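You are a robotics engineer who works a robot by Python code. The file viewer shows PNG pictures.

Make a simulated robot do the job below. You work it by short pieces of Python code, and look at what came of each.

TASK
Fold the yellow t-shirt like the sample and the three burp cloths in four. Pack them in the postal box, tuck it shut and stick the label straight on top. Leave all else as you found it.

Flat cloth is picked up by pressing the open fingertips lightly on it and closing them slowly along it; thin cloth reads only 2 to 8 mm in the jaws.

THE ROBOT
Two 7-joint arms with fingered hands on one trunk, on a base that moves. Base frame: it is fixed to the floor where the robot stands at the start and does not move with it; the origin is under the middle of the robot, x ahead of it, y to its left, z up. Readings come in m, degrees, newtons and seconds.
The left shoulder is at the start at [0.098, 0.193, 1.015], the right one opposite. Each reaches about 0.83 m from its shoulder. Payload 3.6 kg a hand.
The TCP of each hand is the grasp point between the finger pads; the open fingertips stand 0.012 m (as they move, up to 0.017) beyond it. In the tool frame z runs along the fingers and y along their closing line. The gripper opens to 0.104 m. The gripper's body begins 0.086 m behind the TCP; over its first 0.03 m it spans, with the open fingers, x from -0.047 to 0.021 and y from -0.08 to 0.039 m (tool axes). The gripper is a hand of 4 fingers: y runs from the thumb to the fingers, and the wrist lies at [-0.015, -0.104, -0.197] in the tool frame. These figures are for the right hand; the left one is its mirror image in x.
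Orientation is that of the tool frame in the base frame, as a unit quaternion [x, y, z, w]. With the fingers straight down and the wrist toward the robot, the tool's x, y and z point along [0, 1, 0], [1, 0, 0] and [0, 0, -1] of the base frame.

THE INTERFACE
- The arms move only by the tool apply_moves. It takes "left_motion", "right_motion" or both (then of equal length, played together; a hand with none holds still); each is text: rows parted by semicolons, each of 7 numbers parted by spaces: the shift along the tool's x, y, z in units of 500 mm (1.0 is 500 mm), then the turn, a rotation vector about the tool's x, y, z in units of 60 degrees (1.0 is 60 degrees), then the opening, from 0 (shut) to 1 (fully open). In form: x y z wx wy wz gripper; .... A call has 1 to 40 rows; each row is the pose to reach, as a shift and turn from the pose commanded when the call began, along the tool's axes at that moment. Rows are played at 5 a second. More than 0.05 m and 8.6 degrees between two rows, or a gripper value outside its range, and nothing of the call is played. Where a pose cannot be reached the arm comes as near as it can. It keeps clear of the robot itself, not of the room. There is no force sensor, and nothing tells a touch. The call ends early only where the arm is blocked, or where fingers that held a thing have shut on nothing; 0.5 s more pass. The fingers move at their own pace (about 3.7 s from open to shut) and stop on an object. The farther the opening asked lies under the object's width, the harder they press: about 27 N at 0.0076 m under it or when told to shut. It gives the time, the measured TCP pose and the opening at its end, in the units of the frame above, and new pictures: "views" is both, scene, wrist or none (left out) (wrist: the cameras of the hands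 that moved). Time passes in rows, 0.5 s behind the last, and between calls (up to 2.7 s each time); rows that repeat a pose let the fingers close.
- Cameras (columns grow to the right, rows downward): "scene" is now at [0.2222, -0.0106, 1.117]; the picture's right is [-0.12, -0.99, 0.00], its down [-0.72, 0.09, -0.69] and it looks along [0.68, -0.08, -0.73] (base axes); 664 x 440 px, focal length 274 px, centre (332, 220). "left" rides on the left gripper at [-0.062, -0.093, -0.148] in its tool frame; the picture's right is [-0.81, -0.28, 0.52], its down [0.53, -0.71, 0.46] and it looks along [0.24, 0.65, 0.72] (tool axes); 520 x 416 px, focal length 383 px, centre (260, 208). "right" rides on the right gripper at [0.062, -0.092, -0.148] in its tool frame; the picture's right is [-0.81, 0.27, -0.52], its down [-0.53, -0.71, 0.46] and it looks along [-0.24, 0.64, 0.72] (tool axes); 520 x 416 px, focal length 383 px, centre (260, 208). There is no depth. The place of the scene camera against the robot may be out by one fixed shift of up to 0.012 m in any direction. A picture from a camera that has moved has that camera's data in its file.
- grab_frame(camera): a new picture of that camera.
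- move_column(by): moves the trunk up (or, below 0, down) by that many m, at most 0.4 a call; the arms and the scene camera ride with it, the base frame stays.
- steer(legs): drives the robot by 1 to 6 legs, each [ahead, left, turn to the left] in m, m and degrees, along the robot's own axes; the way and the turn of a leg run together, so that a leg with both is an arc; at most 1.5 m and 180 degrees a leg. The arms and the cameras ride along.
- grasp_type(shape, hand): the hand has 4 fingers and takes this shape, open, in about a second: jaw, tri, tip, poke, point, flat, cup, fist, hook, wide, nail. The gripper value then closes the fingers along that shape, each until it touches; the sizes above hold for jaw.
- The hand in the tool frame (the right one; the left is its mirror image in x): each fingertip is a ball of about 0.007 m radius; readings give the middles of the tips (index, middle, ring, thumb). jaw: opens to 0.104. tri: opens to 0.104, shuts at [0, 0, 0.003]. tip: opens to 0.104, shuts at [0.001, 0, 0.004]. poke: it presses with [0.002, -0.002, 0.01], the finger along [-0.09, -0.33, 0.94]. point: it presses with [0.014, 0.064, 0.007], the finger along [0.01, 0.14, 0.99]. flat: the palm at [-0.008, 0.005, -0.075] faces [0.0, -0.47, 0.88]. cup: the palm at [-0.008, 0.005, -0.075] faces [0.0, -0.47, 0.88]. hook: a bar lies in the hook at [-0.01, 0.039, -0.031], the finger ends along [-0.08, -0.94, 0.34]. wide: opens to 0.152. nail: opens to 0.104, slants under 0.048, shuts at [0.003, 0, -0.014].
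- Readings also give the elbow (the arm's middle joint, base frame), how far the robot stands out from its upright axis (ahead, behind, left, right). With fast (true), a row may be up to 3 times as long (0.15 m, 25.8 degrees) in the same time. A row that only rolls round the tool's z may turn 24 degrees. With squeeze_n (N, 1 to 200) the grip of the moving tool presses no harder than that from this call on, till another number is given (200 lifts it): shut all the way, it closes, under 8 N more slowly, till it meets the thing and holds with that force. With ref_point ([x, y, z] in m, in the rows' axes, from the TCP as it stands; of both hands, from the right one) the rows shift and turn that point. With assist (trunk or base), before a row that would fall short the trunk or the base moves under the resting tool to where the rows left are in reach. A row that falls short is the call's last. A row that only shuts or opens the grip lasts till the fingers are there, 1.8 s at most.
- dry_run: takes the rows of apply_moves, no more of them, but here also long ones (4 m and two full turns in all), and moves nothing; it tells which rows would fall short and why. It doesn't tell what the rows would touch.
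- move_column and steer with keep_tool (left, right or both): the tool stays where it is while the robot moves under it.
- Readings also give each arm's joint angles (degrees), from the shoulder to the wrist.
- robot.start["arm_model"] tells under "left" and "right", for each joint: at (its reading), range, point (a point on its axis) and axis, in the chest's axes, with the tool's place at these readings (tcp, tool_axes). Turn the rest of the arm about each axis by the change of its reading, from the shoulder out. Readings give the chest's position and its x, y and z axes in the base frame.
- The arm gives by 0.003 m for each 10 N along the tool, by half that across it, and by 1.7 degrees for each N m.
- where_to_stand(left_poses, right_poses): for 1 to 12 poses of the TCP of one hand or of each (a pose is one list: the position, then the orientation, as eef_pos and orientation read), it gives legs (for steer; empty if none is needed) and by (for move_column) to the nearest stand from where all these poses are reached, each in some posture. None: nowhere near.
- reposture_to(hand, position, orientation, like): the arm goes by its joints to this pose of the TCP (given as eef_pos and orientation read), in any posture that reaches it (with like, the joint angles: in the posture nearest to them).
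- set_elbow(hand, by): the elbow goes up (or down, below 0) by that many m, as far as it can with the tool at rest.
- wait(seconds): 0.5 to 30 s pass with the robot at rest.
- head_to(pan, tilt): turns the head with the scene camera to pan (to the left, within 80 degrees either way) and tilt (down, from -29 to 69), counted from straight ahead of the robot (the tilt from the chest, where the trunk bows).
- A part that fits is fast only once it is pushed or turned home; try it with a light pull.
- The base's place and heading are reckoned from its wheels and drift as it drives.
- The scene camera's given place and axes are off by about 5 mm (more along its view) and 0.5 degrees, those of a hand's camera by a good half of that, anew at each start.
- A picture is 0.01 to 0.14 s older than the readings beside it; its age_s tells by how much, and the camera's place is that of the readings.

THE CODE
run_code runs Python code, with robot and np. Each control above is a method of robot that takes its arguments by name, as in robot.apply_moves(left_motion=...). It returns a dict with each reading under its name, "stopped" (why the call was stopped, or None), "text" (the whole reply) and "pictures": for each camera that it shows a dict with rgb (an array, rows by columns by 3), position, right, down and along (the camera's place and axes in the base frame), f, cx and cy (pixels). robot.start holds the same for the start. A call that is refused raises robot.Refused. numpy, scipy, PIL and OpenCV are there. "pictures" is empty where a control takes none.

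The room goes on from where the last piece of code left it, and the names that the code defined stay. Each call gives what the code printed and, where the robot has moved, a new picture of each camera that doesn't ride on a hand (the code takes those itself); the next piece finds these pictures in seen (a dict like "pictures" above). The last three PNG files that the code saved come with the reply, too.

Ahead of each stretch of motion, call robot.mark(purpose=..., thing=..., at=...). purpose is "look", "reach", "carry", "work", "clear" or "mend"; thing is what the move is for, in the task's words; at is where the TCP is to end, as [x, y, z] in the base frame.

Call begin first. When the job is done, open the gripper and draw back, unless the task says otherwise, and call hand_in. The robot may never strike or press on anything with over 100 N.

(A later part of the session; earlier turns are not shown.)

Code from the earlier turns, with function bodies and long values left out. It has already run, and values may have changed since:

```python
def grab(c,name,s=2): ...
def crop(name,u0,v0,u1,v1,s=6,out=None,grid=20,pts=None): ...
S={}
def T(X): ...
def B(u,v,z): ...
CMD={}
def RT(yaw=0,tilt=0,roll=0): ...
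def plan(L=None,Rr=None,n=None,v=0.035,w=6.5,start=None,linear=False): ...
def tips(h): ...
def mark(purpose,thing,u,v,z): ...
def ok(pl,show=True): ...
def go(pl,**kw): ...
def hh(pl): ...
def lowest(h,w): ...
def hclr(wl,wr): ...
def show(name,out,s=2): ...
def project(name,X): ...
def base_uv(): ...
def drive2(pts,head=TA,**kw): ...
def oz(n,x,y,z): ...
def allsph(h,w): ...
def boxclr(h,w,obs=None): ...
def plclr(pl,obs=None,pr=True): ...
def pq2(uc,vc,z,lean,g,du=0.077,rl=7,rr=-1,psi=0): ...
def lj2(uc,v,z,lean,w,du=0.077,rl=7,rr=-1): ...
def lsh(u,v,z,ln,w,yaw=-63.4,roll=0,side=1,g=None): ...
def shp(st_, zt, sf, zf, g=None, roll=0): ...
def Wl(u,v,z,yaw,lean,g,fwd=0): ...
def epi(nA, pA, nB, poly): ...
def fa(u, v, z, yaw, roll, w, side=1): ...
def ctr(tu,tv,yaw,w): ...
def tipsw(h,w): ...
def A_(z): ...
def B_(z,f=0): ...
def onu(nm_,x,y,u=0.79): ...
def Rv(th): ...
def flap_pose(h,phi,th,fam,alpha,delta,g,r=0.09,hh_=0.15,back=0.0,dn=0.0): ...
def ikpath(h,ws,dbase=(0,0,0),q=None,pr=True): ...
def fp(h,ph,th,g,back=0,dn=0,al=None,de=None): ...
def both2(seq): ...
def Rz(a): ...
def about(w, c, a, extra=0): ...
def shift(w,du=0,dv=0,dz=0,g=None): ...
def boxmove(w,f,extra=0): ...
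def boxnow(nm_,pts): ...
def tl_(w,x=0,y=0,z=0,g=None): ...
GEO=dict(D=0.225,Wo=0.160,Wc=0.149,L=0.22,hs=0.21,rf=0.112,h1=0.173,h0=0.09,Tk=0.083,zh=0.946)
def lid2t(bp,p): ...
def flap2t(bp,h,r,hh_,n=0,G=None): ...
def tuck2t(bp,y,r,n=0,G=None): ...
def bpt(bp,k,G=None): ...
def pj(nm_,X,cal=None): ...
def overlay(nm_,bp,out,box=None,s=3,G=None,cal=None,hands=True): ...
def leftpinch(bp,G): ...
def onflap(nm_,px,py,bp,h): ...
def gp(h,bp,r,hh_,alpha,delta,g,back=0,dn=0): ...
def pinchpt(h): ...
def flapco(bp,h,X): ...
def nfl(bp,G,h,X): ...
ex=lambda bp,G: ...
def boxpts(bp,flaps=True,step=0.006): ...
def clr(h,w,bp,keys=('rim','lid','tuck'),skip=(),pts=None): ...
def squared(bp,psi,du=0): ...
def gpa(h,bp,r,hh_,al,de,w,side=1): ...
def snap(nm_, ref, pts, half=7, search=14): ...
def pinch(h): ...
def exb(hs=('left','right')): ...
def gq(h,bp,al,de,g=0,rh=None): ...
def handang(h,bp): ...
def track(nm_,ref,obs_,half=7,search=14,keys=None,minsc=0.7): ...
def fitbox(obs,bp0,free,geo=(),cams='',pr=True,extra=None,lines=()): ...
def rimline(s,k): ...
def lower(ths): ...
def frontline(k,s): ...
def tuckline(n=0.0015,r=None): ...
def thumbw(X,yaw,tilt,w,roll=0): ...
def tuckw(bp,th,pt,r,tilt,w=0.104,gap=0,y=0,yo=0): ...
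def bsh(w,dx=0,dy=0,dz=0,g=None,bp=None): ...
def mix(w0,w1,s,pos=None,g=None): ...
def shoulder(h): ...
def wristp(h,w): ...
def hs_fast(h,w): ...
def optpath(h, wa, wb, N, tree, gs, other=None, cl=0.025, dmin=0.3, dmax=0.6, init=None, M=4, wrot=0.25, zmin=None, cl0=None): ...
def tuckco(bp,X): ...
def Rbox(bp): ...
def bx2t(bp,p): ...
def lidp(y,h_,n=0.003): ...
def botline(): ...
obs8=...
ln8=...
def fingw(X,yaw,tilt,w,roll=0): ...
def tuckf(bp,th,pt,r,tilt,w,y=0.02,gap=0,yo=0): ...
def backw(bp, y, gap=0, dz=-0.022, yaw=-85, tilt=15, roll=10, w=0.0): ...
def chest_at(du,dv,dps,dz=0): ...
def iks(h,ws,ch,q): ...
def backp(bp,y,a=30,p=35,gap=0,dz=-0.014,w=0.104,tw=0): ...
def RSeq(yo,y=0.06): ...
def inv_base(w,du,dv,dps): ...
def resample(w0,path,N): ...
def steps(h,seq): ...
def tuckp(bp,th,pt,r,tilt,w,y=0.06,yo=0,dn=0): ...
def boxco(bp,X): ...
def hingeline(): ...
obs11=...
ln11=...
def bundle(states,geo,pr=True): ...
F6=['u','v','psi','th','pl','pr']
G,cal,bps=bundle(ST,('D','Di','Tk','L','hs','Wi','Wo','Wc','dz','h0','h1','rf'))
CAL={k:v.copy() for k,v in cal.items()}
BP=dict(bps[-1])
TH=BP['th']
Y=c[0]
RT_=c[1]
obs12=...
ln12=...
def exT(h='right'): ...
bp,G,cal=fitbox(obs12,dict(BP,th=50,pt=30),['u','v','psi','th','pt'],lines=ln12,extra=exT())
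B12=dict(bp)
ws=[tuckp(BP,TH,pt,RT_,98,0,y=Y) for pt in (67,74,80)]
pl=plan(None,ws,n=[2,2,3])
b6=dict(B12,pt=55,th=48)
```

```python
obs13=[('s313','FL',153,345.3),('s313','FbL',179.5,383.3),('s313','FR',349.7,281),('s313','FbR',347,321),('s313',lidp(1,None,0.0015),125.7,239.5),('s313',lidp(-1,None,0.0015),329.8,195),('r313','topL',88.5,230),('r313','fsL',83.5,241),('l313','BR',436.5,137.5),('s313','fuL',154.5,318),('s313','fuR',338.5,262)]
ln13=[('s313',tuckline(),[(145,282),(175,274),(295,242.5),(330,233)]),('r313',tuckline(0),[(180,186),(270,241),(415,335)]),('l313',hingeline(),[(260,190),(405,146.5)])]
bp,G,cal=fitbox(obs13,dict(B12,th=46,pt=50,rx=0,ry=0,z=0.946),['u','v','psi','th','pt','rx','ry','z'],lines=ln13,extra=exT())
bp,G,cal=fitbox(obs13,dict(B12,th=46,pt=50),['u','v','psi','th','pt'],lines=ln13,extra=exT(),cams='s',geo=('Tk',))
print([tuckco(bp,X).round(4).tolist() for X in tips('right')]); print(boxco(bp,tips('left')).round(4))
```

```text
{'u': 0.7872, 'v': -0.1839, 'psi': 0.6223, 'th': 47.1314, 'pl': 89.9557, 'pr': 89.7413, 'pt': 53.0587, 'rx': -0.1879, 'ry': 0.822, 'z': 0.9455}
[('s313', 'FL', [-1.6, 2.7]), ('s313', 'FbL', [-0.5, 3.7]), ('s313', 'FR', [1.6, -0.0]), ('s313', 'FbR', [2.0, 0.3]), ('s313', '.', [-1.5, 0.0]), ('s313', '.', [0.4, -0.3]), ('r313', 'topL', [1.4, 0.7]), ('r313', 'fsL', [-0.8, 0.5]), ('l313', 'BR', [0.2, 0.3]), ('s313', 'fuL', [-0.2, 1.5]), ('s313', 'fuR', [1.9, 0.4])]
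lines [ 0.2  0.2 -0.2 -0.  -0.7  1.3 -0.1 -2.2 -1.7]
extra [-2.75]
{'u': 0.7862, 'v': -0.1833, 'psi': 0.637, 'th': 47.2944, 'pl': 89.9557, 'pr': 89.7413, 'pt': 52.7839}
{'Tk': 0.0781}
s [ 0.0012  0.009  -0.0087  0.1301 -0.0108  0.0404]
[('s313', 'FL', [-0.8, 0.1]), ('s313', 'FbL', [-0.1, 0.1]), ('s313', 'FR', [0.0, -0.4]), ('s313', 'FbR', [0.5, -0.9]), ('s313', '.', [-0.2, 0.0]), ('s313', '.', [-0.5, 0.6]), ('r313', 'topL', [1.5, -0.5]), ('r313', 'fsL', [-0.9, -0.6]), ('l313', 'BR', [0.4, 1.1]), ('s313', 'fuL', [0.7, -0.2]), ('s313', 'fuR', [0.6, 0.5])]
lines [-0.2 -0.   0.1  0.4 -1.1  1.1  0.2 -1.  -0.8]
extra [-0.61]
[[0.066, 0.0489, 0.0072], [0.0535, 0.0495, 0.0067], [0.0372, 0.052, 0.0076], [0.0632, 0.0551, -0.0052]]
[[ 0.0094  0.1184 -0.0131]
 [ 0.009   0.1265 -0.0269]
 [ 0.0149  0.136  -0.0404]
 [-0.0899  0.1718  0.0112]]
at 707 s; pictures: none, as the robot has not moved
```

```python
GEO.update(G); CAL['s']=cal['s']; BP=dict(bp); Y=0.062
def tuckq(bp,th,pt,r,tilt,w,g=None,comp=0.005,n=0.007,y=None):
    b=dict(bp,th=th,pt=pt); X=tuck2t(b,Y if y is None else y,r,n); H=bx2t(bp,[0,Y if y is None else y,0]); X=X+(H-X)/np.linalg.norm(H-X)*comp
    rr=RT(0,tilt,0); return (B(*X)-rr.apply([0,max(w,0.013)/2+0.007,0.0037]),rr,(w if g is None else g)/0.104)
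print(T(tuckq(BP,BP['th'],BP['pt'],0.049,98,0)[0]).round(4),T(CMD['right'][0]).round(4))
sch=[(47,64,0.0477,98,0),(47,75,0.0465,98,0.012),(47,84,0.045,94,0.030),(48,93,0.043,87,0.047),(51,101,0.040,76,0.06),(56,106,0.0375,65,0.06),(63,106,0.036,62,0.06),(70,105,0.035,62,0.06),(77,101,0.035,62,0.06)]
ws=[tuckq(BP,*s_) for s_ in sch]
for s_,w in zip(sch,ws):
    b=dict(BP,th=s_[0],pt=s_[1]); pts=boxpts(b,False); pts['tuck']=np.array([tuck2t(b,y,r,0.0015) for y in np.arange(0,0.12,0.004) for r in np.linspace(0,GEO['Tk'],20)])
    w_=(w[0]-B(0.004,0,-0.002)+B(0,0,0),w[1],w[2])
    print(s_,T(w[0]).round(3),'thumb',boxco(BP,tipsw('right',w_)[3]).round(3),clr('right',w_,b,('rim','tuck'),skip=range(30),pts=pts),clr('right',w_,b,('rim',),skip=range(30,70),pts=pts),'tip',boxco(BP,tuck2t(b,0,GEO['Tk'],0.003)).round(3))
ikpath('right',ws)
print(ok(plan(None,ws)))
```

```text
[ 0.5763 -0.1237  1.0772] [ 0.5764 -0.1217  1.0769]
(47, 64, 0.0477, 98, 0) [ 0.58  -0.124  1.069] thumb [-0.206  0.062  0.118] {'rim': (0.068, 37), 'tuck': (0.009, 30)} {'rim': (0.126, 20)} tip [-0.235  0.     0.125]
(47, 75, 0.0465, 98, 0.012) [ 0.584 -0.124  1.061] thumb [-0.201  0.062  0.104] {'rim': (0.057, 36), 'tuck': (0.013, 30)} {'rim': (0.124, 20)} tip [-0.229  0.     0.112]
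(47, 84, 0.045, 94, 0.03) [ 0.588 -0.124  1.047] thumb [-0.197  0.062  0.081] {'rim': (0.042, 35), 'tuck': (0.022, 31)} {'rim': (0.12, 20)} tip [-0.222  0.     0.101]
(48, 93, 0.043, 87, 0.047) [ 0.588 -0.123  1.032] thumb [-0.201  0.062  0.056] {'rim': (0.024, 34), 'tuck': (0.027, 30)} {'rim': (0.114, 20)} tip [-0.215  0.     0.089]
(51, 101, 0.04, 76, 0.06) [ 0.581 -0.123  1.015] thumb [-0.215  0.062  0.034] {'rim': (0.021, 32), 'tuck': (0.03, 30)} {'rim': (0.103, 20)} tip [-0.211  0.     0.071]
(56, 106, 0.0375, 65, 0.06) [ 0.57  -0.124  1.002] thumb [-0.233  0.062  0.022] {'rim': (0.017, 30), 'tuck': (0.029, 30)} {'rim': (0.086, 10)} tip [-0.21 -0.    0.05]
(63, 106, 0.036, 62, 0.06) [ 0.559 -0.124  0.98 ] thumb [-0.246  0.062  0.001] {'rim': (0.014, 30), 'tuck': (0.032, 30)} {'rim': (0.062, 10)} tip [-0.214 -0.     0.024]
(70, 105, 0.035, 62, 0.06) [ 0.553 -0.124  0.955] thumb [-0.253  0.062 -0.023] {'rim': (0.021, 30), 'tuck': (0.035, 30)} {'rim': (0.036, 10)} tip [-0.217 -0.    -0.002]
(77, 101, 0.035, 62, 0.06) [ 0.547 -0.124  0.93 ] thumb [-0.258  0.062 -0.049] {'rim': (0.027, 30), 'tuck': (0.037, 30)} {'rim': (0.01, 10)} tip [-0.221 -0.    -0.028]
[[  79    2 -107   94  -84  -92  107    0]
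 [  78    2 -108   91  -84  -92  108    0]
 [  77    2 -107   92  -81  -91  108    0]
 [  77    4 -107   96  -75  -88  105    0]
 [  76    6 -105  104  -65  -87   98    0]
 [  76    7 -102  111  -54  -87   91    0]
 [  74    7 -104  111  -53  -87   91    0]
 [  72    8 -106  109  -56  -87   94    0]
 [  70    8 -108  105  -58  -87   97    0]]
True
at 707 s; pictures: scene
```

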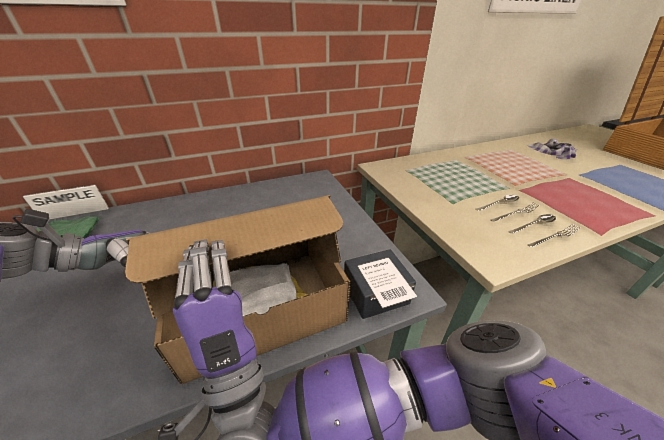

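```python
Y=0.064
ws=[tuckq(BP,*s_) for s_ in [(47,63,0.0478,98,0),(47,73,0.0467,98,0),(47,78,0.046,97,0.016),(47,86,0.045,93,0.032),(48,94,0.043,87,0.047)]]
pl=plan(None,ws,n=[3,2,1,3,3])
mark('work','tuck flap of the postal box',*T(ws[-1][0]))
go(pl)
b6=dict(BP,pt=94,th=48)
grab('scene','s314',0); grab('right','r314',0); grab('left','l314',0)
overlay('s314',b6,'a.png',(0,140,420,440),3); overlay('r314',b6,'b.png',None,2); overlay('l314',b6,'c.png',None,2)
print([tuckco(b6,X).round(4).tolist() for X in tips('right')]); print(boxco(b6,tips('left')).round(4)); print(S['left_fingertips'],S['right_fingertips'])
```

```text
["right joints allow a turn about the tool's z of: [110.0, -150.0]"]
rows 12 clock 709.8
left at [ 0.7459 -0.0364  0.9435] off mm [2.2 1.9 0.6] deg 0.63 w 0.0973 jaw q [89.7, 59.6, -84.0, 52.8, -24.3, 60.7, 168.7]
right at [ 0.5864 -0.121   1.0324] off mm [-2.2  0.5  1.2] deg 0.71 w 0.0532 jaw q [76.2, 3.2, -106.6, 95.3, -76.3, -88.7, 105.0]
[[0.0737, 0.0372, 0.0096], [0.0545, 0.0373, 0.0098], [0.037, 0.0431, 0.0099], [0.0648, 0.0932, -0.0303]]
[[ 0.0101  0.1174 -0.0126]
 [ 0.0104  0.1243 -0.0282]
 [ 0.013   0.1349 -0.0401]
 [-0.0915  0.1719  0.0114]]
[[-0.0059, 0.0578, 0.0024], [0.0111, 0.0589, 0.0039], [0.0267, 0.0594, -0.0002], [-0.0002, -0.0598, 0.0021]] [[0.0092, 0.038, 0.0031], [-0.01, 0.038, 0.0031], [-0.0275, 0.0334, -0.0001], [0.0002, -0.0308, 0.0029]]
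at 710 s; pictures: scene, a.png, b.png, c.png
```

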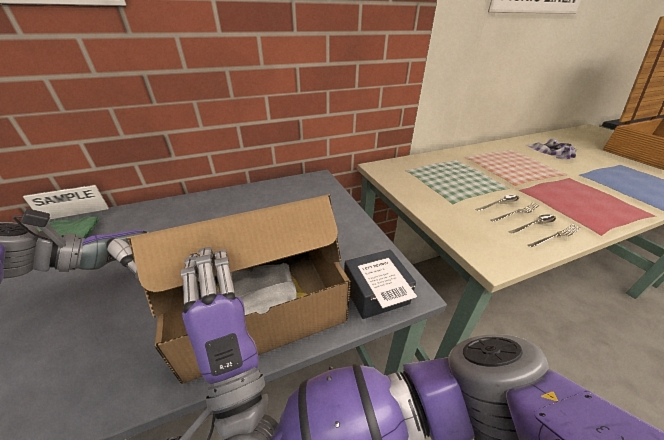

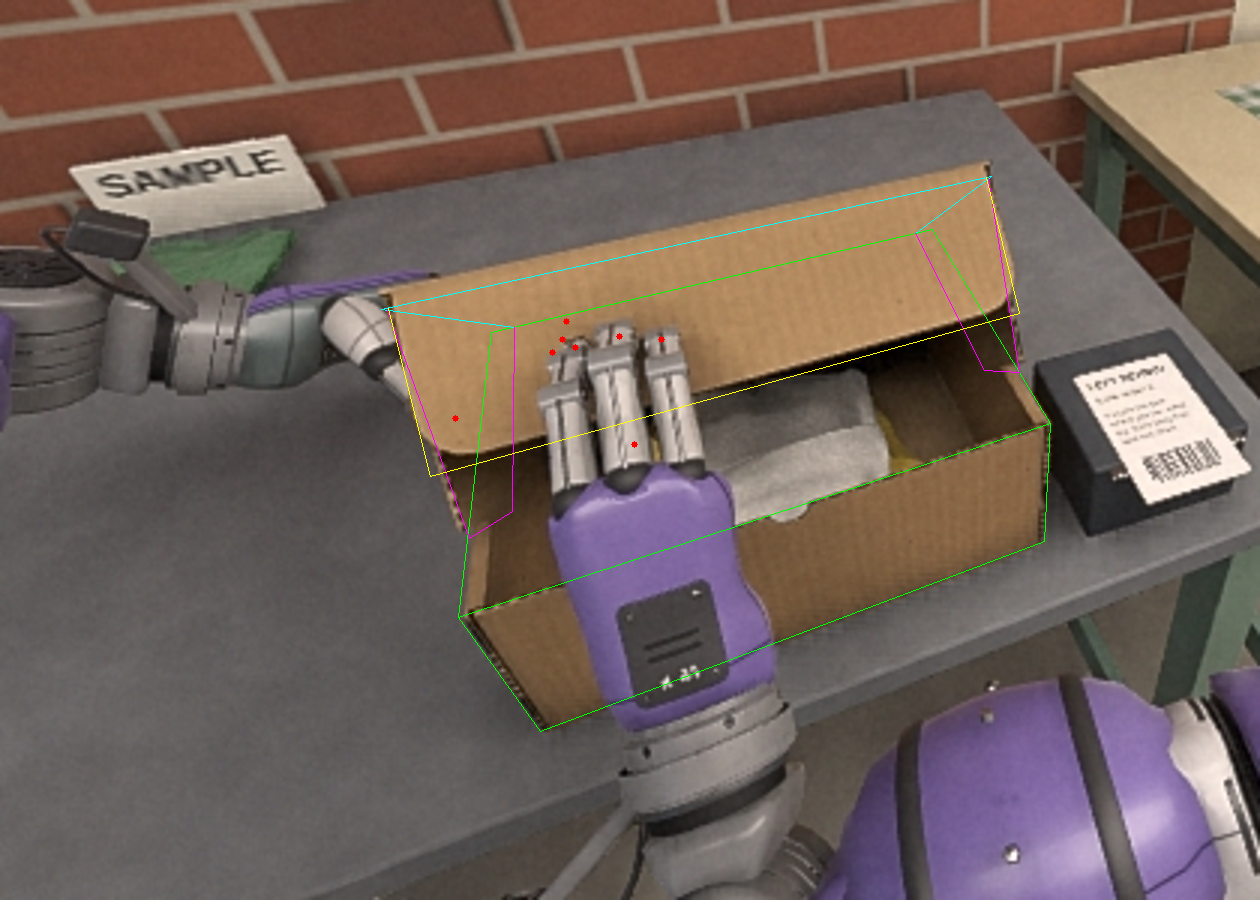

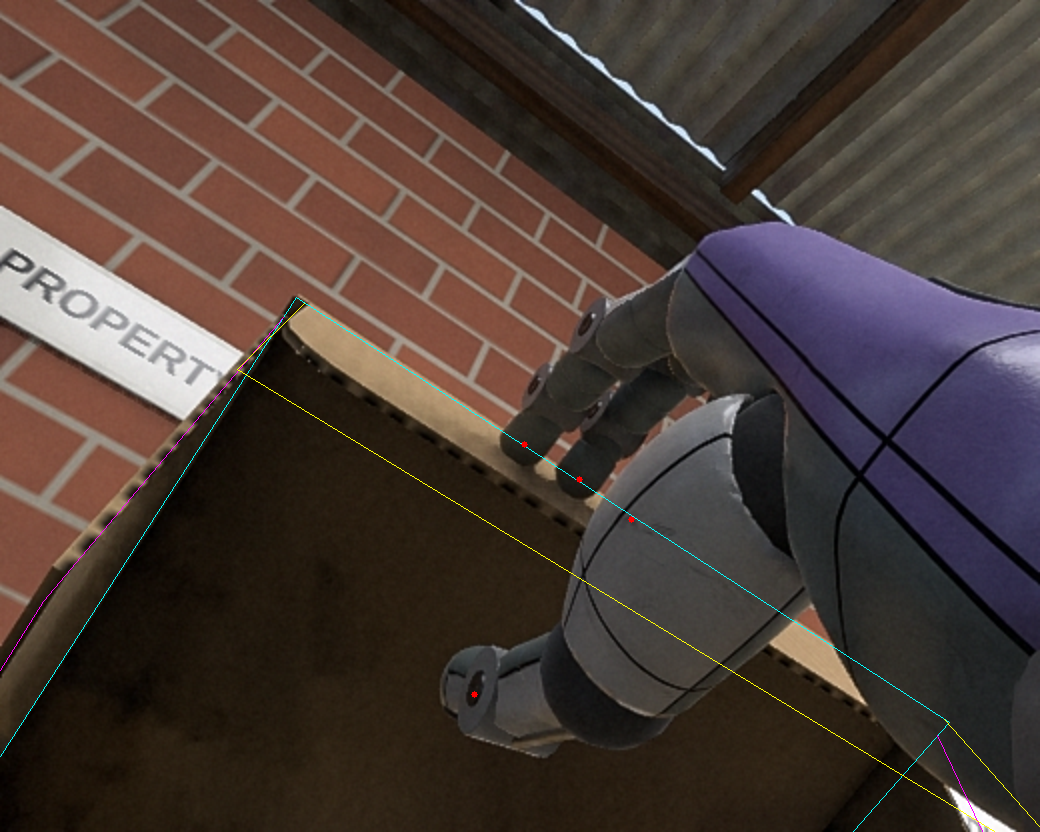

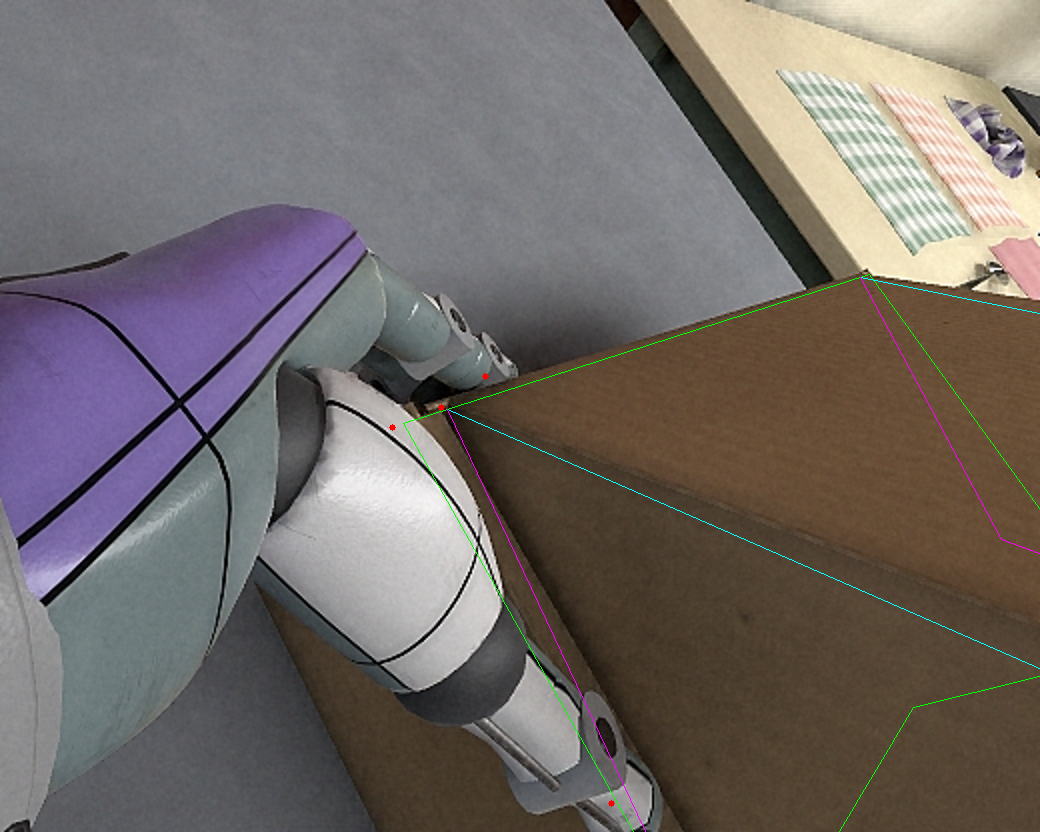

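```python
crop('r314',110,130,320,280,5,'a.png',grid=10); crop('s314',105,225,215,395,6,'b.png',grid=10); crop('s314',290,185,365,335,7,'c.png',grid=10)
```

```text
at 710 s; pictures: a.png, b.png, c.png
```

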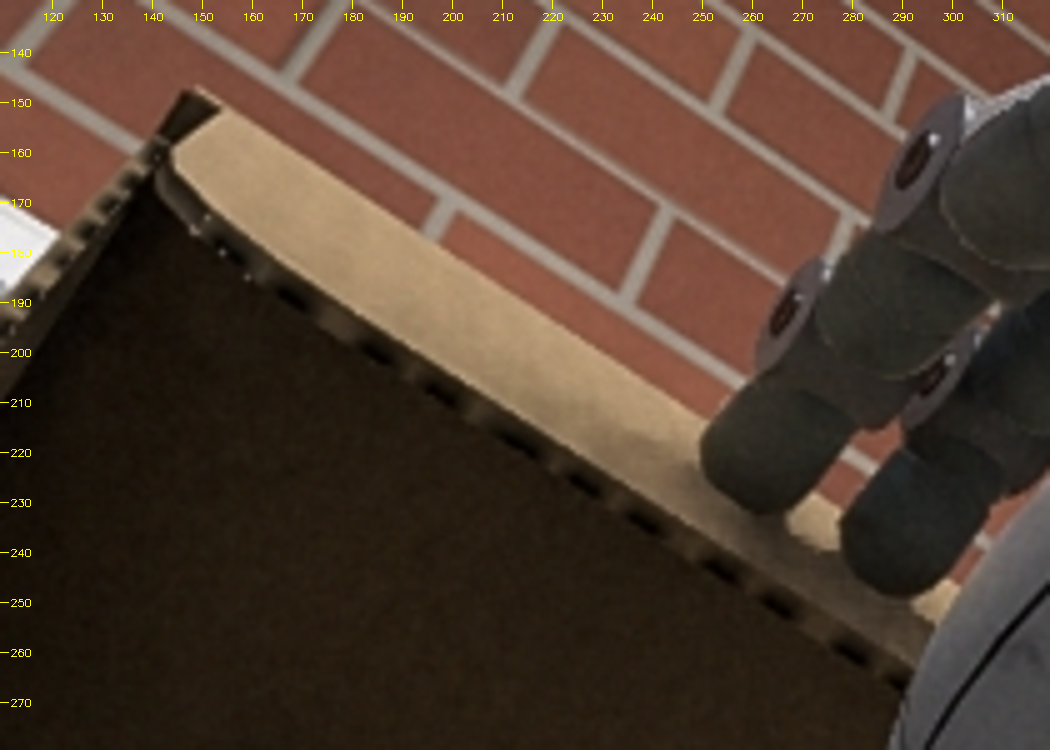

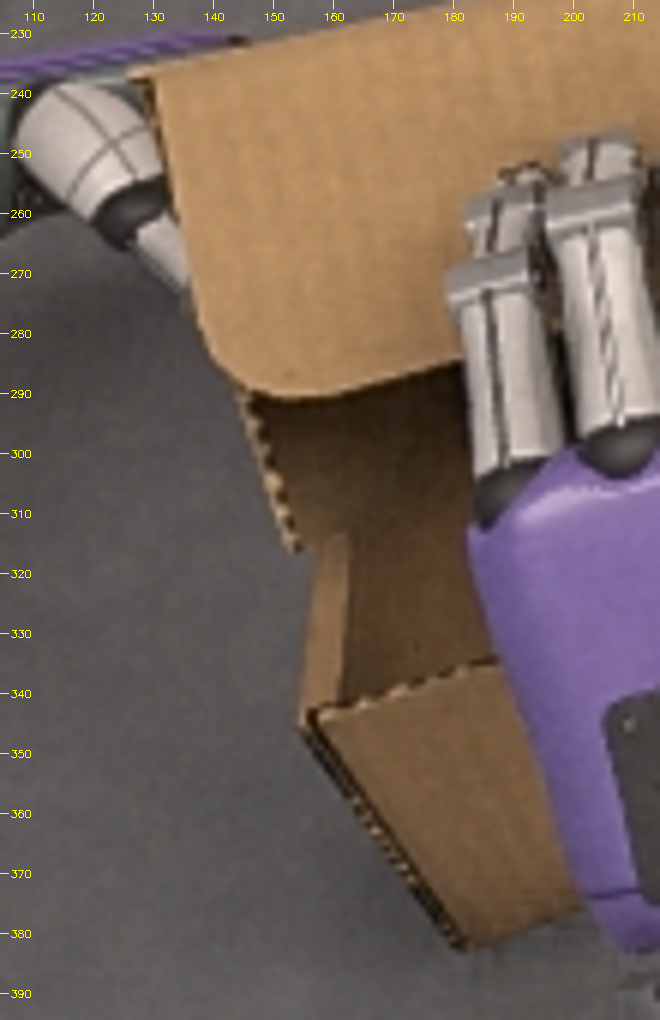

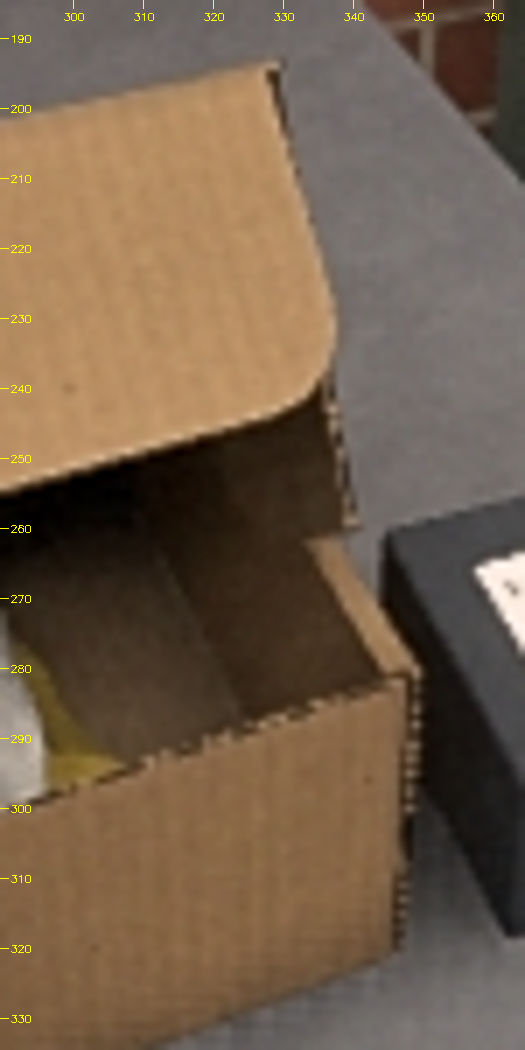

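```python
GEO['Lp']=0.219; GEO['Tk']=0.0797
def tuck2t(bp,y,r,n=0,G=None):
    G=G or GEO; ph=np.radians(bp.get('pt',0)); n=n-0.0015
    return lid2t(bp,np.array([0.0015-np.sin(ph)*r+np.cos(ph)*n,y,G['Lp']+np.cos(ph)*r+np.sin(ph)*n]))
obs14=[('s314','FL',153.7,344.3),('s314','FbL',180.3,382.8),('s314','FR',349.9,280.7),('s314','FbR',347,320.7),('s314',lidp(1,None,0.002),125.7,237),('s314',lidp(-1,None,0.002),329.3,193.5),('r314','topL',148,148),('l314','BR',433.5,135.5),('s314','fuL',155,316),('s314','fuR',339,260)]
ln14=[('s314',tuckline(0.003),[(165,288.7),(180,284.5),(292,254.5),(325,245)]),('r314',tuckline(0.003),[(170,184.5),(245,233),(290,261),(390,323)]),('l314',hingeline(),[(260,187),(405,144)])]
F5=['u','v','psi','th','pt']
ST=[dict(obs=obs8,ln=ln8[:3]+ln8[5:],bp=dict(bps[4]),free=F6+['pt']),dict(obs=obs11,ln=ln11,bp=dict(bps[5]),free=F5),dict(obs=obs12,ln=ln12,bp=dict(B12),free=F5),dict(obs=obs13,ln=ln13,bp=dict(BP),free=F5),dict(obs=obs14,ln=ln14,bp=dict(BP,pt=85),free=F5)]
ST[0]['obs']=[o for o in obs8 if o[0][0]!='s']; ST[0]['ln']=[l for l in ln8 if l[0][0]!='s']
G,cal,bp5=bundle(ST,('Tk','Lp','L','D','Di','Wo'))
GEO.update(G); CAL={k:v.copy() for k,v in cal.items()}; BP=dict(bp5[-1])
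print([tuckco(BP,X).round(4).tolist() for X in tips('right')]); print(boxco(BP,tips('left')).round(4))
for pt in (98,102,106,110): print(pt,np.linalg.norm(boxco(BP,tuck2t(dict(BP,pt=pt),0,GEO['Tk'],0.003))).round(4))
```

```text
{'Tk': 0.081, 'Lp': 0.219, 'L': 0.2208, 'D': 0.2228, 'Di': 0.2204, 'Wo': 0.1616}
s [ 0.0012  0.0045 -0.0053  0.1938  0.0542  0.2478]
l [-0.0011 -0.0003 -0.0034  0.1334 -0.212   0.0198]
r [ 0.0003 -0.0005 -0.0024  0.065   0.0184 -0.5566]
{'u': 0.7802, 'v': -0.1814, 'psi': -0.558, 'th': 44.0921, 'pl': 89.7473, 'pr': 86.5945, 'pt': 3.2097}
    [0.2, 0.0, -0.7, -0.3, 0.6, -0.2, -0.3, 0.3, 0.6, -0.3, -0.5, -0.3, 0.1, -0.1, 0.2, -0.2]
{'u': 0.7813, 'v': -0.1851, 'psi': 0.1162, 'th': 43.2506, 'pt': 4.606}
    [0.4, -0.9, -0.4, 0.2, 0.4, 1.3, -0.6, -0.9, 0.5, 0.7, 0.2, 0.1, 0.1, -0.7, 1.2, -0.6, 0.2, -1.9, 0.2, -0.0]
{'u': 0.7921, 'v': -0.1876, 'psi': -0.6153, 'th': 51.488, 'pt': 18.7714}
    [-0.0, -0.4, 0.5, -0.7, -0.3, -0.4, -0.1, -0.8, 0.3, -0.1, -0.6, 0.3, 0.5, 0.7, -0.8, -0.9, 0.4, 0.6, 0.0, -0.2, -0.1, 0.1, -0.5, 1.1, -0.2, 0.5, -0.0]
{'u': 0.789, 'v': -0.1842, 'psi': 0.925, 'th': 46.7039, 'pt': 51.653}
    [-0.4, 0.7, 0.2, 0.4, 0.1, 0.1, 0.4, -0.6, -0.3, -0.4, -0.2, 0.3, 1.2, -0.2, -1.3, 0.1, 0.2, 0.9, 0.5, -0.0, 1.0, 0.4, -0.2, -0.1, -0.0, 0.3, -1.2, 1.1, 0.1, -0.4, -0.9]
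{'u': 0.7898, 'v': -0.1845, 'psi': 0.9009, 'th': 46.0286, 'pt': 87.6919}
    [-0.6, 1.1, -0.3, 0.3, -0.2, 0.2, 0.4, -0.6, -0.1, -0.4, -0.2, -0.0, 0.5, 0.1, 0.4, 0.7, -0.1, 0.3, 0.4, 1.1, 0.1, 0.2, -0.5, -0.0, 0.3, -0.7, -0.3, 0.7, -0.4, -1.5]
[[0.0758, 0.0496, 0.009], [0.0566, 0.0499, 0.0092], [0.0392, 0.0556, 0.0085], [0.0669, 0.0994, -0.0386]]
[[ 0.0071  0.1186 -0.0126]
 [ 0.0074  0.1255 -0.0282]
 [ 0.0101  0.1361 -0.0401]
 [-0.0943  0.1735  0.0114]]
98 0.2236
102 0.2181
106 0.2125
110 0.2069
at 710 s; pictures: none, as the robot has not moved
```

```python
Y=0.0665
def tuckq(bp,th,pt,r,tilt,w,dy=0,comp=0.0025,n=0.009):
    b=dict(bp,th=th,pt=pt); X=tuck2t(b,Y,r,n); H=bx2t(bp,[0,Y,0]); X=X+(H-X)/np.linalg.norm(H-X)*comp
    rr=RT(0,tilt,0); return (B(*X)-rr.apply([0,w/2+0.007+dy,0.0035]),rr,w/0.104)
print(T(tuckq(BP,BP['th'],BP['pt'],0.0497,87,0.047,0.0075)[0]).round(4),T(CMD['right'][0]).round(4))
sch=[(47.5,96,0.048,82,0.056,0.006),(50.5,103,0.046,72,0.06,0.004),(55.5,107,0.044,62,0.06,0.002),(62,107.5,0.043,60,0.06,0.0)]
ws=[tuckq(BP,*s_) for s_ in sch]
for s_,w in zip(sch,ws):
    b=dict(BP,th=s_[0],pt=s_[1]); pts=boxpts(b,False); pts['tuck']=np.array([tuck2t(b,y,r,0.0015) for y in np.arange(0,0.12,0.004) for r in np.linspace(0,GEO['Tk'],20)])
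    print(s_,T(w[0]).round(3),'thumb',boxco(BP,tipsw('right',w)[3]).round(3),clr('right',w,b,('rim','tuck'),skip=range(30),pts=pts),'tip',boxco(BP,tuck2t(b,0,GEO['Tk'],0.003)).round(3))
pl=plan(None,ws,n=[3,2,3,3]); print(steps('right',pl['right']),ok(pl))
```

```text
[ 0.5877 -0.1211  1.0311] [ 0.5886 -0.1215  1.0312]
(47.5, 96, 0.048, 82, 0.056, 0.006) [ 0.587 -0.121  1.02 ] thumb [-0.205  0.067  0.038] {'rim': (0.015, 34), 'tuck': (0.039, 30)} tip [-0.21  -0.     0.085]
(50.5, 103, 0.046, 72, 0.06, 0.004) [ 0.58  -0.121  1.01 ] thumb [-0.218  0.067  0.027] {'rim': (0.017, 31), 'tuck': (0.036, 30)} tip [-0.206  0.     0.069]
(55.5, 107, 0.044, 62, 0.06, 0.002) [ 0.57  -0.121  0.998] thumb [-0.235  0.067  0.017] {'rim': (0.014, 30), 'tuck': (0.036, 30)} tip [-0.205  0.     0.048]
(62, 107.5, 0.043, 60, 0.06, 0.0) [ 0.562 -0.121  0.978] thumb [-0.244  0.067 -0.002] {'rim': (0.014, 30), 'tuck': (0.037, 30)} tip [-0.209 -0.     0.025]
(np.float64(0.008), np.float64(5.0)) True
at 711 s; pictures: scene
```

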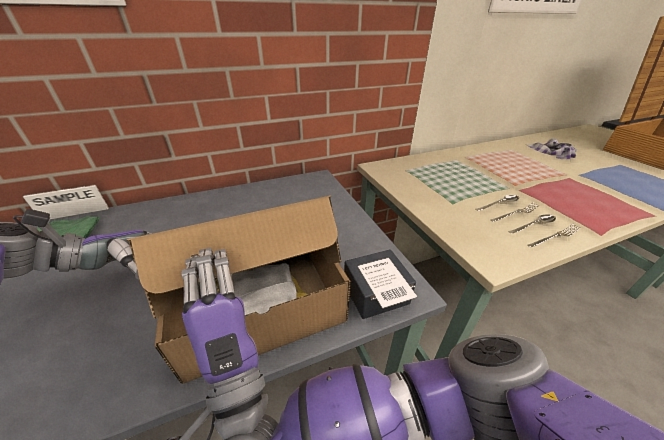

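```python
mark('work','tuck flap of the postal box',*T(ws[-1][0]))
go(pl)
b6=dict(BP,pt=107.5,th=62)
grab('scene','s315',0); grab('right','r315',0); grab('left','l315',0)
overlay('s315',b6,'a.png',(0,140,420,440),3); overlay('r315',b6,'b.png',None,2); overlay('l315',b6,'c.png',None,2)
print([tuckco(b6,X).round(4).tolist() for X in tips('right')]); print(boxco(b6,tips('left')).round(4)); print(S['left_fingertips'],S['right_fingertips'])
```

```text
["right joints allow a turn about the tool's z of: [90.0, -140.0]"]
rows 11 clock 713.6
left at [ 0.7454 -0.0371  0.9434] off mm [1.7 1.2 0.5] deg 0.42 w 0.0988 jaw q [89.8, 59.6, -84.0, 53.0, -24.4, 60.8, 168.7]
right at [ 0.5608 -0.1209  0.9798] off mm [-1.   0.3  1.6] deg 0.51 w 0.0597 jaw q [73.3, 7.2, -102.1, 111.6, -51.3, -86.5, 89.4]
[[0.0725, 0.0422, 0.0071], [0.0558, 0.0426, 0.0088], [0.0389, 0.0403, 0.0115], [0.0674, 0.1131, 0.0326]]
[[ 0.007   0.1171 -0.0135]
 [ 0.0068  0.1246 -0.0284]
 [ 0.0095  0.1352 -0.0402]
 [-0.0948  0.1729  0.0105]]
[[-0.0055, 0.0587, 0.0029], [0.0111, 0.0589, 0.0039], [0.0267, 0.0594, -0.0002], [0.0005, -0.0597, 0.0026]] [[0.0056, 0.0369, 0.0045], [-0.0111, 0.036, 0.0032], [-0.0281, 0.0374, 0.0001], [0.0, -0.0384, 0.0035]]
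at 714 s; pictures: scene, a.png, b.png, c.png
```

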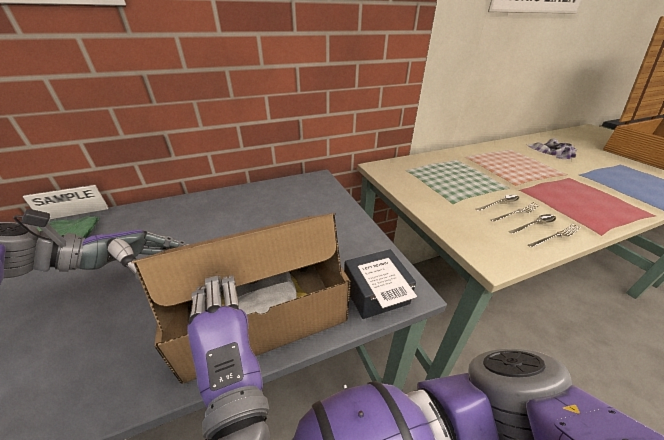

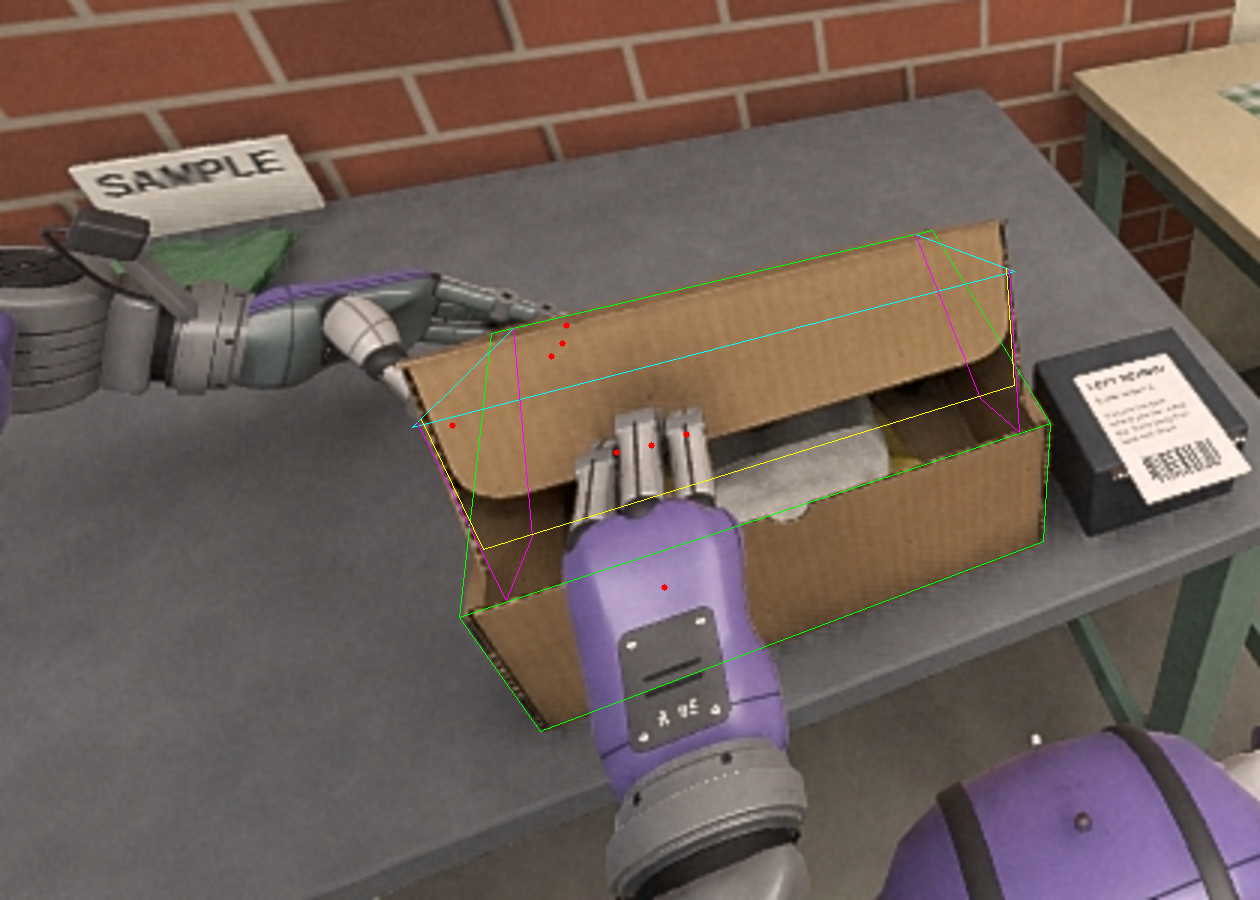

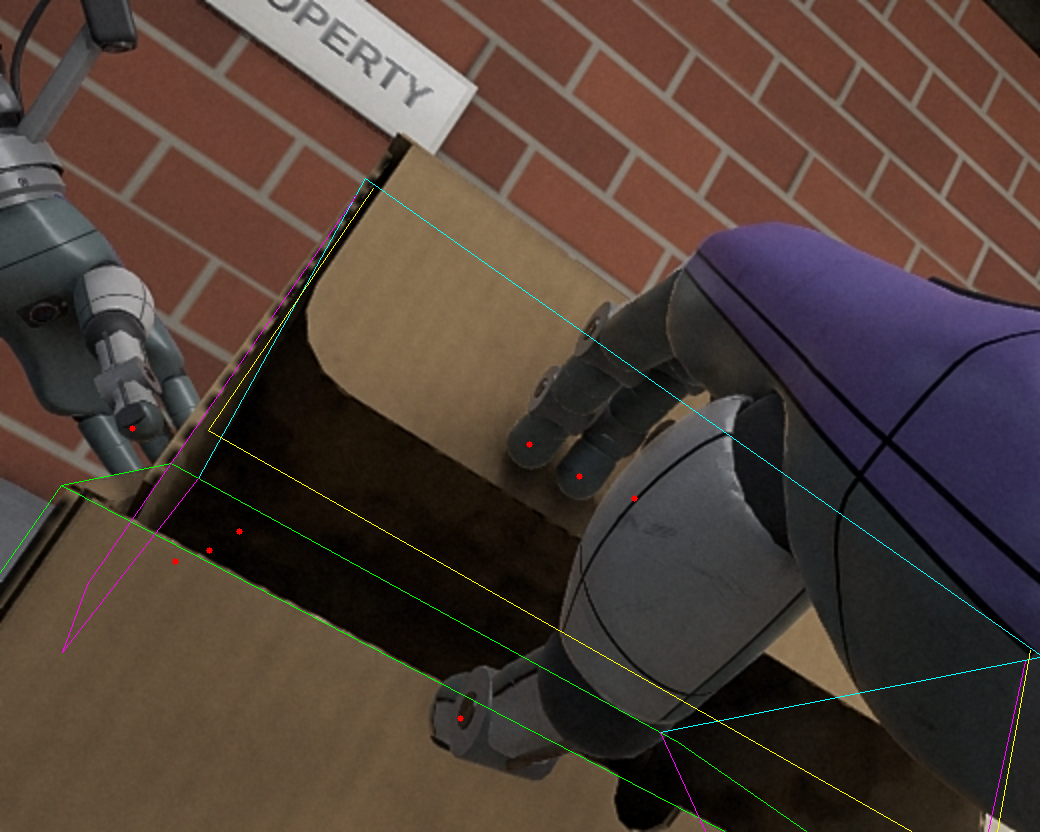

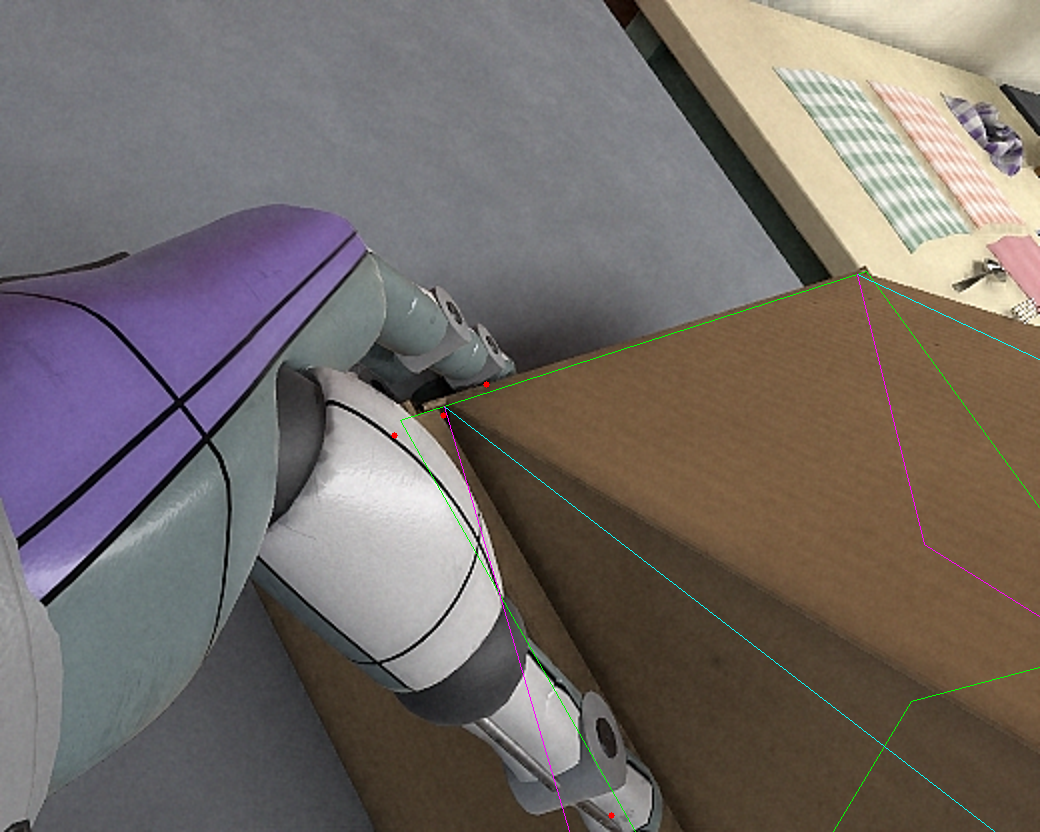

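```python
obs15=[('s315','FL',153.7,344.6),('s315','FbL',180.3,383),('s315','FR',349.9,280.9),('s315','FbR',347,320.8),('s315',lidp(1,None,0.002),133.7,262),('s315',lidp(-1,None,0.002),335.3,213.7),('r315','topL',200.5,67),('l315','BR',432.5,134),('r315','FL',33,243)]
ln15=[('r315',tuckline(0.003),[(180,200),(285,266),(385,330)]),('l315',hingeline(),[(260,185.5),(405,142.5)]),('r315',frontline('D',1),[(80,269),(215,340)]),('s315',tuckline(0.003),[(180,303.5),(320,260.5)])]
bp,G,cal=fitbox(obs15,dict(BP,th=55,pt=105),F5,lines=ln15)
B15=dict(bp); print([tuckco(bp,X).round(4).tolist() for X in tips('right')]); print(boxco(bp,tuck2t(bp,0,GEO['Tk'],0.003)))
overlay('s315',bp,'a.png',(100,180,380,400),4)
```

```text
{'u': 0.7898, 'v': -0.1855, 'psi': 0.934, 'th': 55.0683, 'pl': 89.9557, 'pr': 89.7413, 'pt': 108.8617}
[('s315', 'FL', [-0.1, 0.6]), ('s315', 'FbL', [0.2, 0.0]), ('s315', 'FR', [0.3, -0.3]), ('s315', 'FbR', [0.7, -0.9]), ('s315', '.', [-1.7, -0.4]), ('s315', '.', [-0.6, -0.5]), ('r315', 'topL', [0.4, 0.4]), ('l315', 'BR', [0.5, 1.0]), ('r315', 'FL', [-0.3, 0.6])]
lines [ 1.5  0.3 -1.8  0.1 -1.3  0.1 -0.5 -0.4  1.4]
[[0.0736, 0.068, 0.0101], [0.0569, 0.0686, 0.0118], [0.0399, 0.0666, 0.0148], [0.0684, 0.141, 0.0286]]
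[-0.2026  0.      0.0492]
at 714 s; pictures: a.png
```

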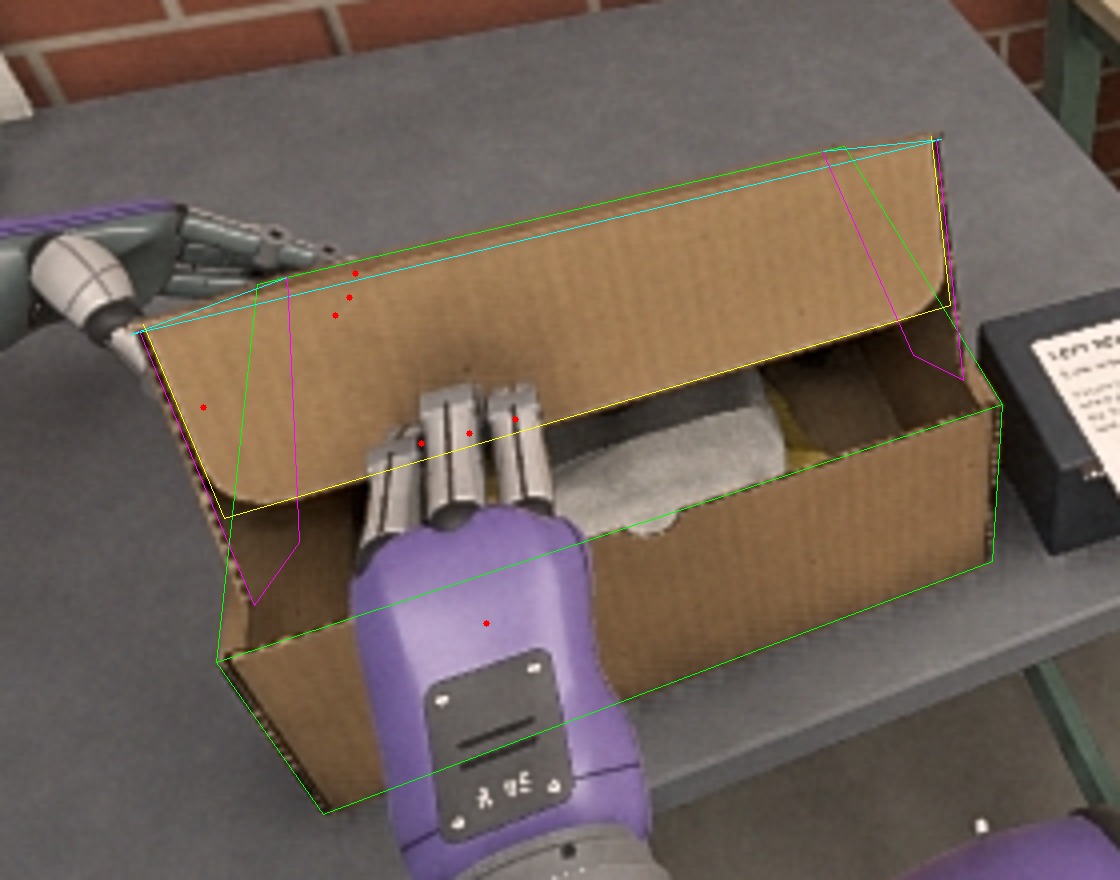

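```python
BP=dict(B15); Y=0.065
sch=[(55,95,0.067,50,0.06,0,0.001),(55,78,0.066,33,0.06,0,0),(55,61,0.065,17,0.064,0,0),(55,45,0.063,6,0.075,0,0)]
ws=[tuckq(BP,*s_) for s_ in sch]
ikpath('right',ws)
pl=plan(None,ws,n=[3,3,3,3]); print(steps('right',pl['right']),ok(pl),hh(pl).min())
mark('mend','tuck flap of the postal box',*T(ws[-1][0]))
go(pl)
b6=dict(BP,pt=55)
grab('scene','s316',0); grab('right','r316',0); grab('left','l316',0)
overlay('s316',b6,'a.png',(0,140,420,440),3); overlay('r316',b6,'b.png',None,2); overlay('l316',b6,'c.png',None,2)
print([tuckco(b6,X).round(4).tolist() for X in tips('right')]); print(boxco(b6,tips('left')).round(4)); print(S['left_fingertips'],S['right_fingertips'])
```

```text
[[  75    8  -97  121  -37  -91   80    0]
 [  77    4  -85  128  -13 -102   69    0]
 [  82   -2  -72  126   11 -113   65    0]
 [  98   -2  -70  121   38 -113   77    0]]
(np.float64(0.011), np.float64(5.7)) True 0.14655461644940943
["right joints allow a turn about the tool's z of: [80.0, -200.0]"]
rows 12 clock 716.6
left at [ 0.7439 -0.038   0.9425] off mm [ 0.2  0.2 -0.4] deg 0.16 w 0.0968 jaw q [89.8, 59.5, -84.1, 53.0, -24.4, 61.1, 168.7]
right at [ 0.5022 -0.1241  1.0676] off mm [-0.1  0.3 -0.5] deg 0.25 w 0.0742 jaw q [95.1, -3.1, -68.9, 121.0, 35.2, -114.9, 74.4]
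[[0.0712, 0.0605, 0.0188], [0.0542, 0.0613, 0.0208], [0.0374, 0.0597, 0.0232], [0.0666, 0.1478, 0.0415]]
[[ 0.0053  0.1169 -0.0146]
 [ 0.0051  0.1243 -0.0295]
 [ 0.0078  0.1349 -0.0413]
 [-0.0952  0.1722  0.012 ]]
[[-0.0055, 0.0587, 0.0029], [0.0111, 0.0589, 0.0039], [0.0267, 0.0594, -0.0002], [-0.0019, -0.059, 0.002]] [[0.0061, 0.0448, 0.0042], [-0.0109, 0.0439, 0.0025], [-0.0277, 0.0452, -0.0002], [-0.0003, -0.0453, 0.0033]]
at 717 s; pictures: scene, a.png, b.png, c.png
```

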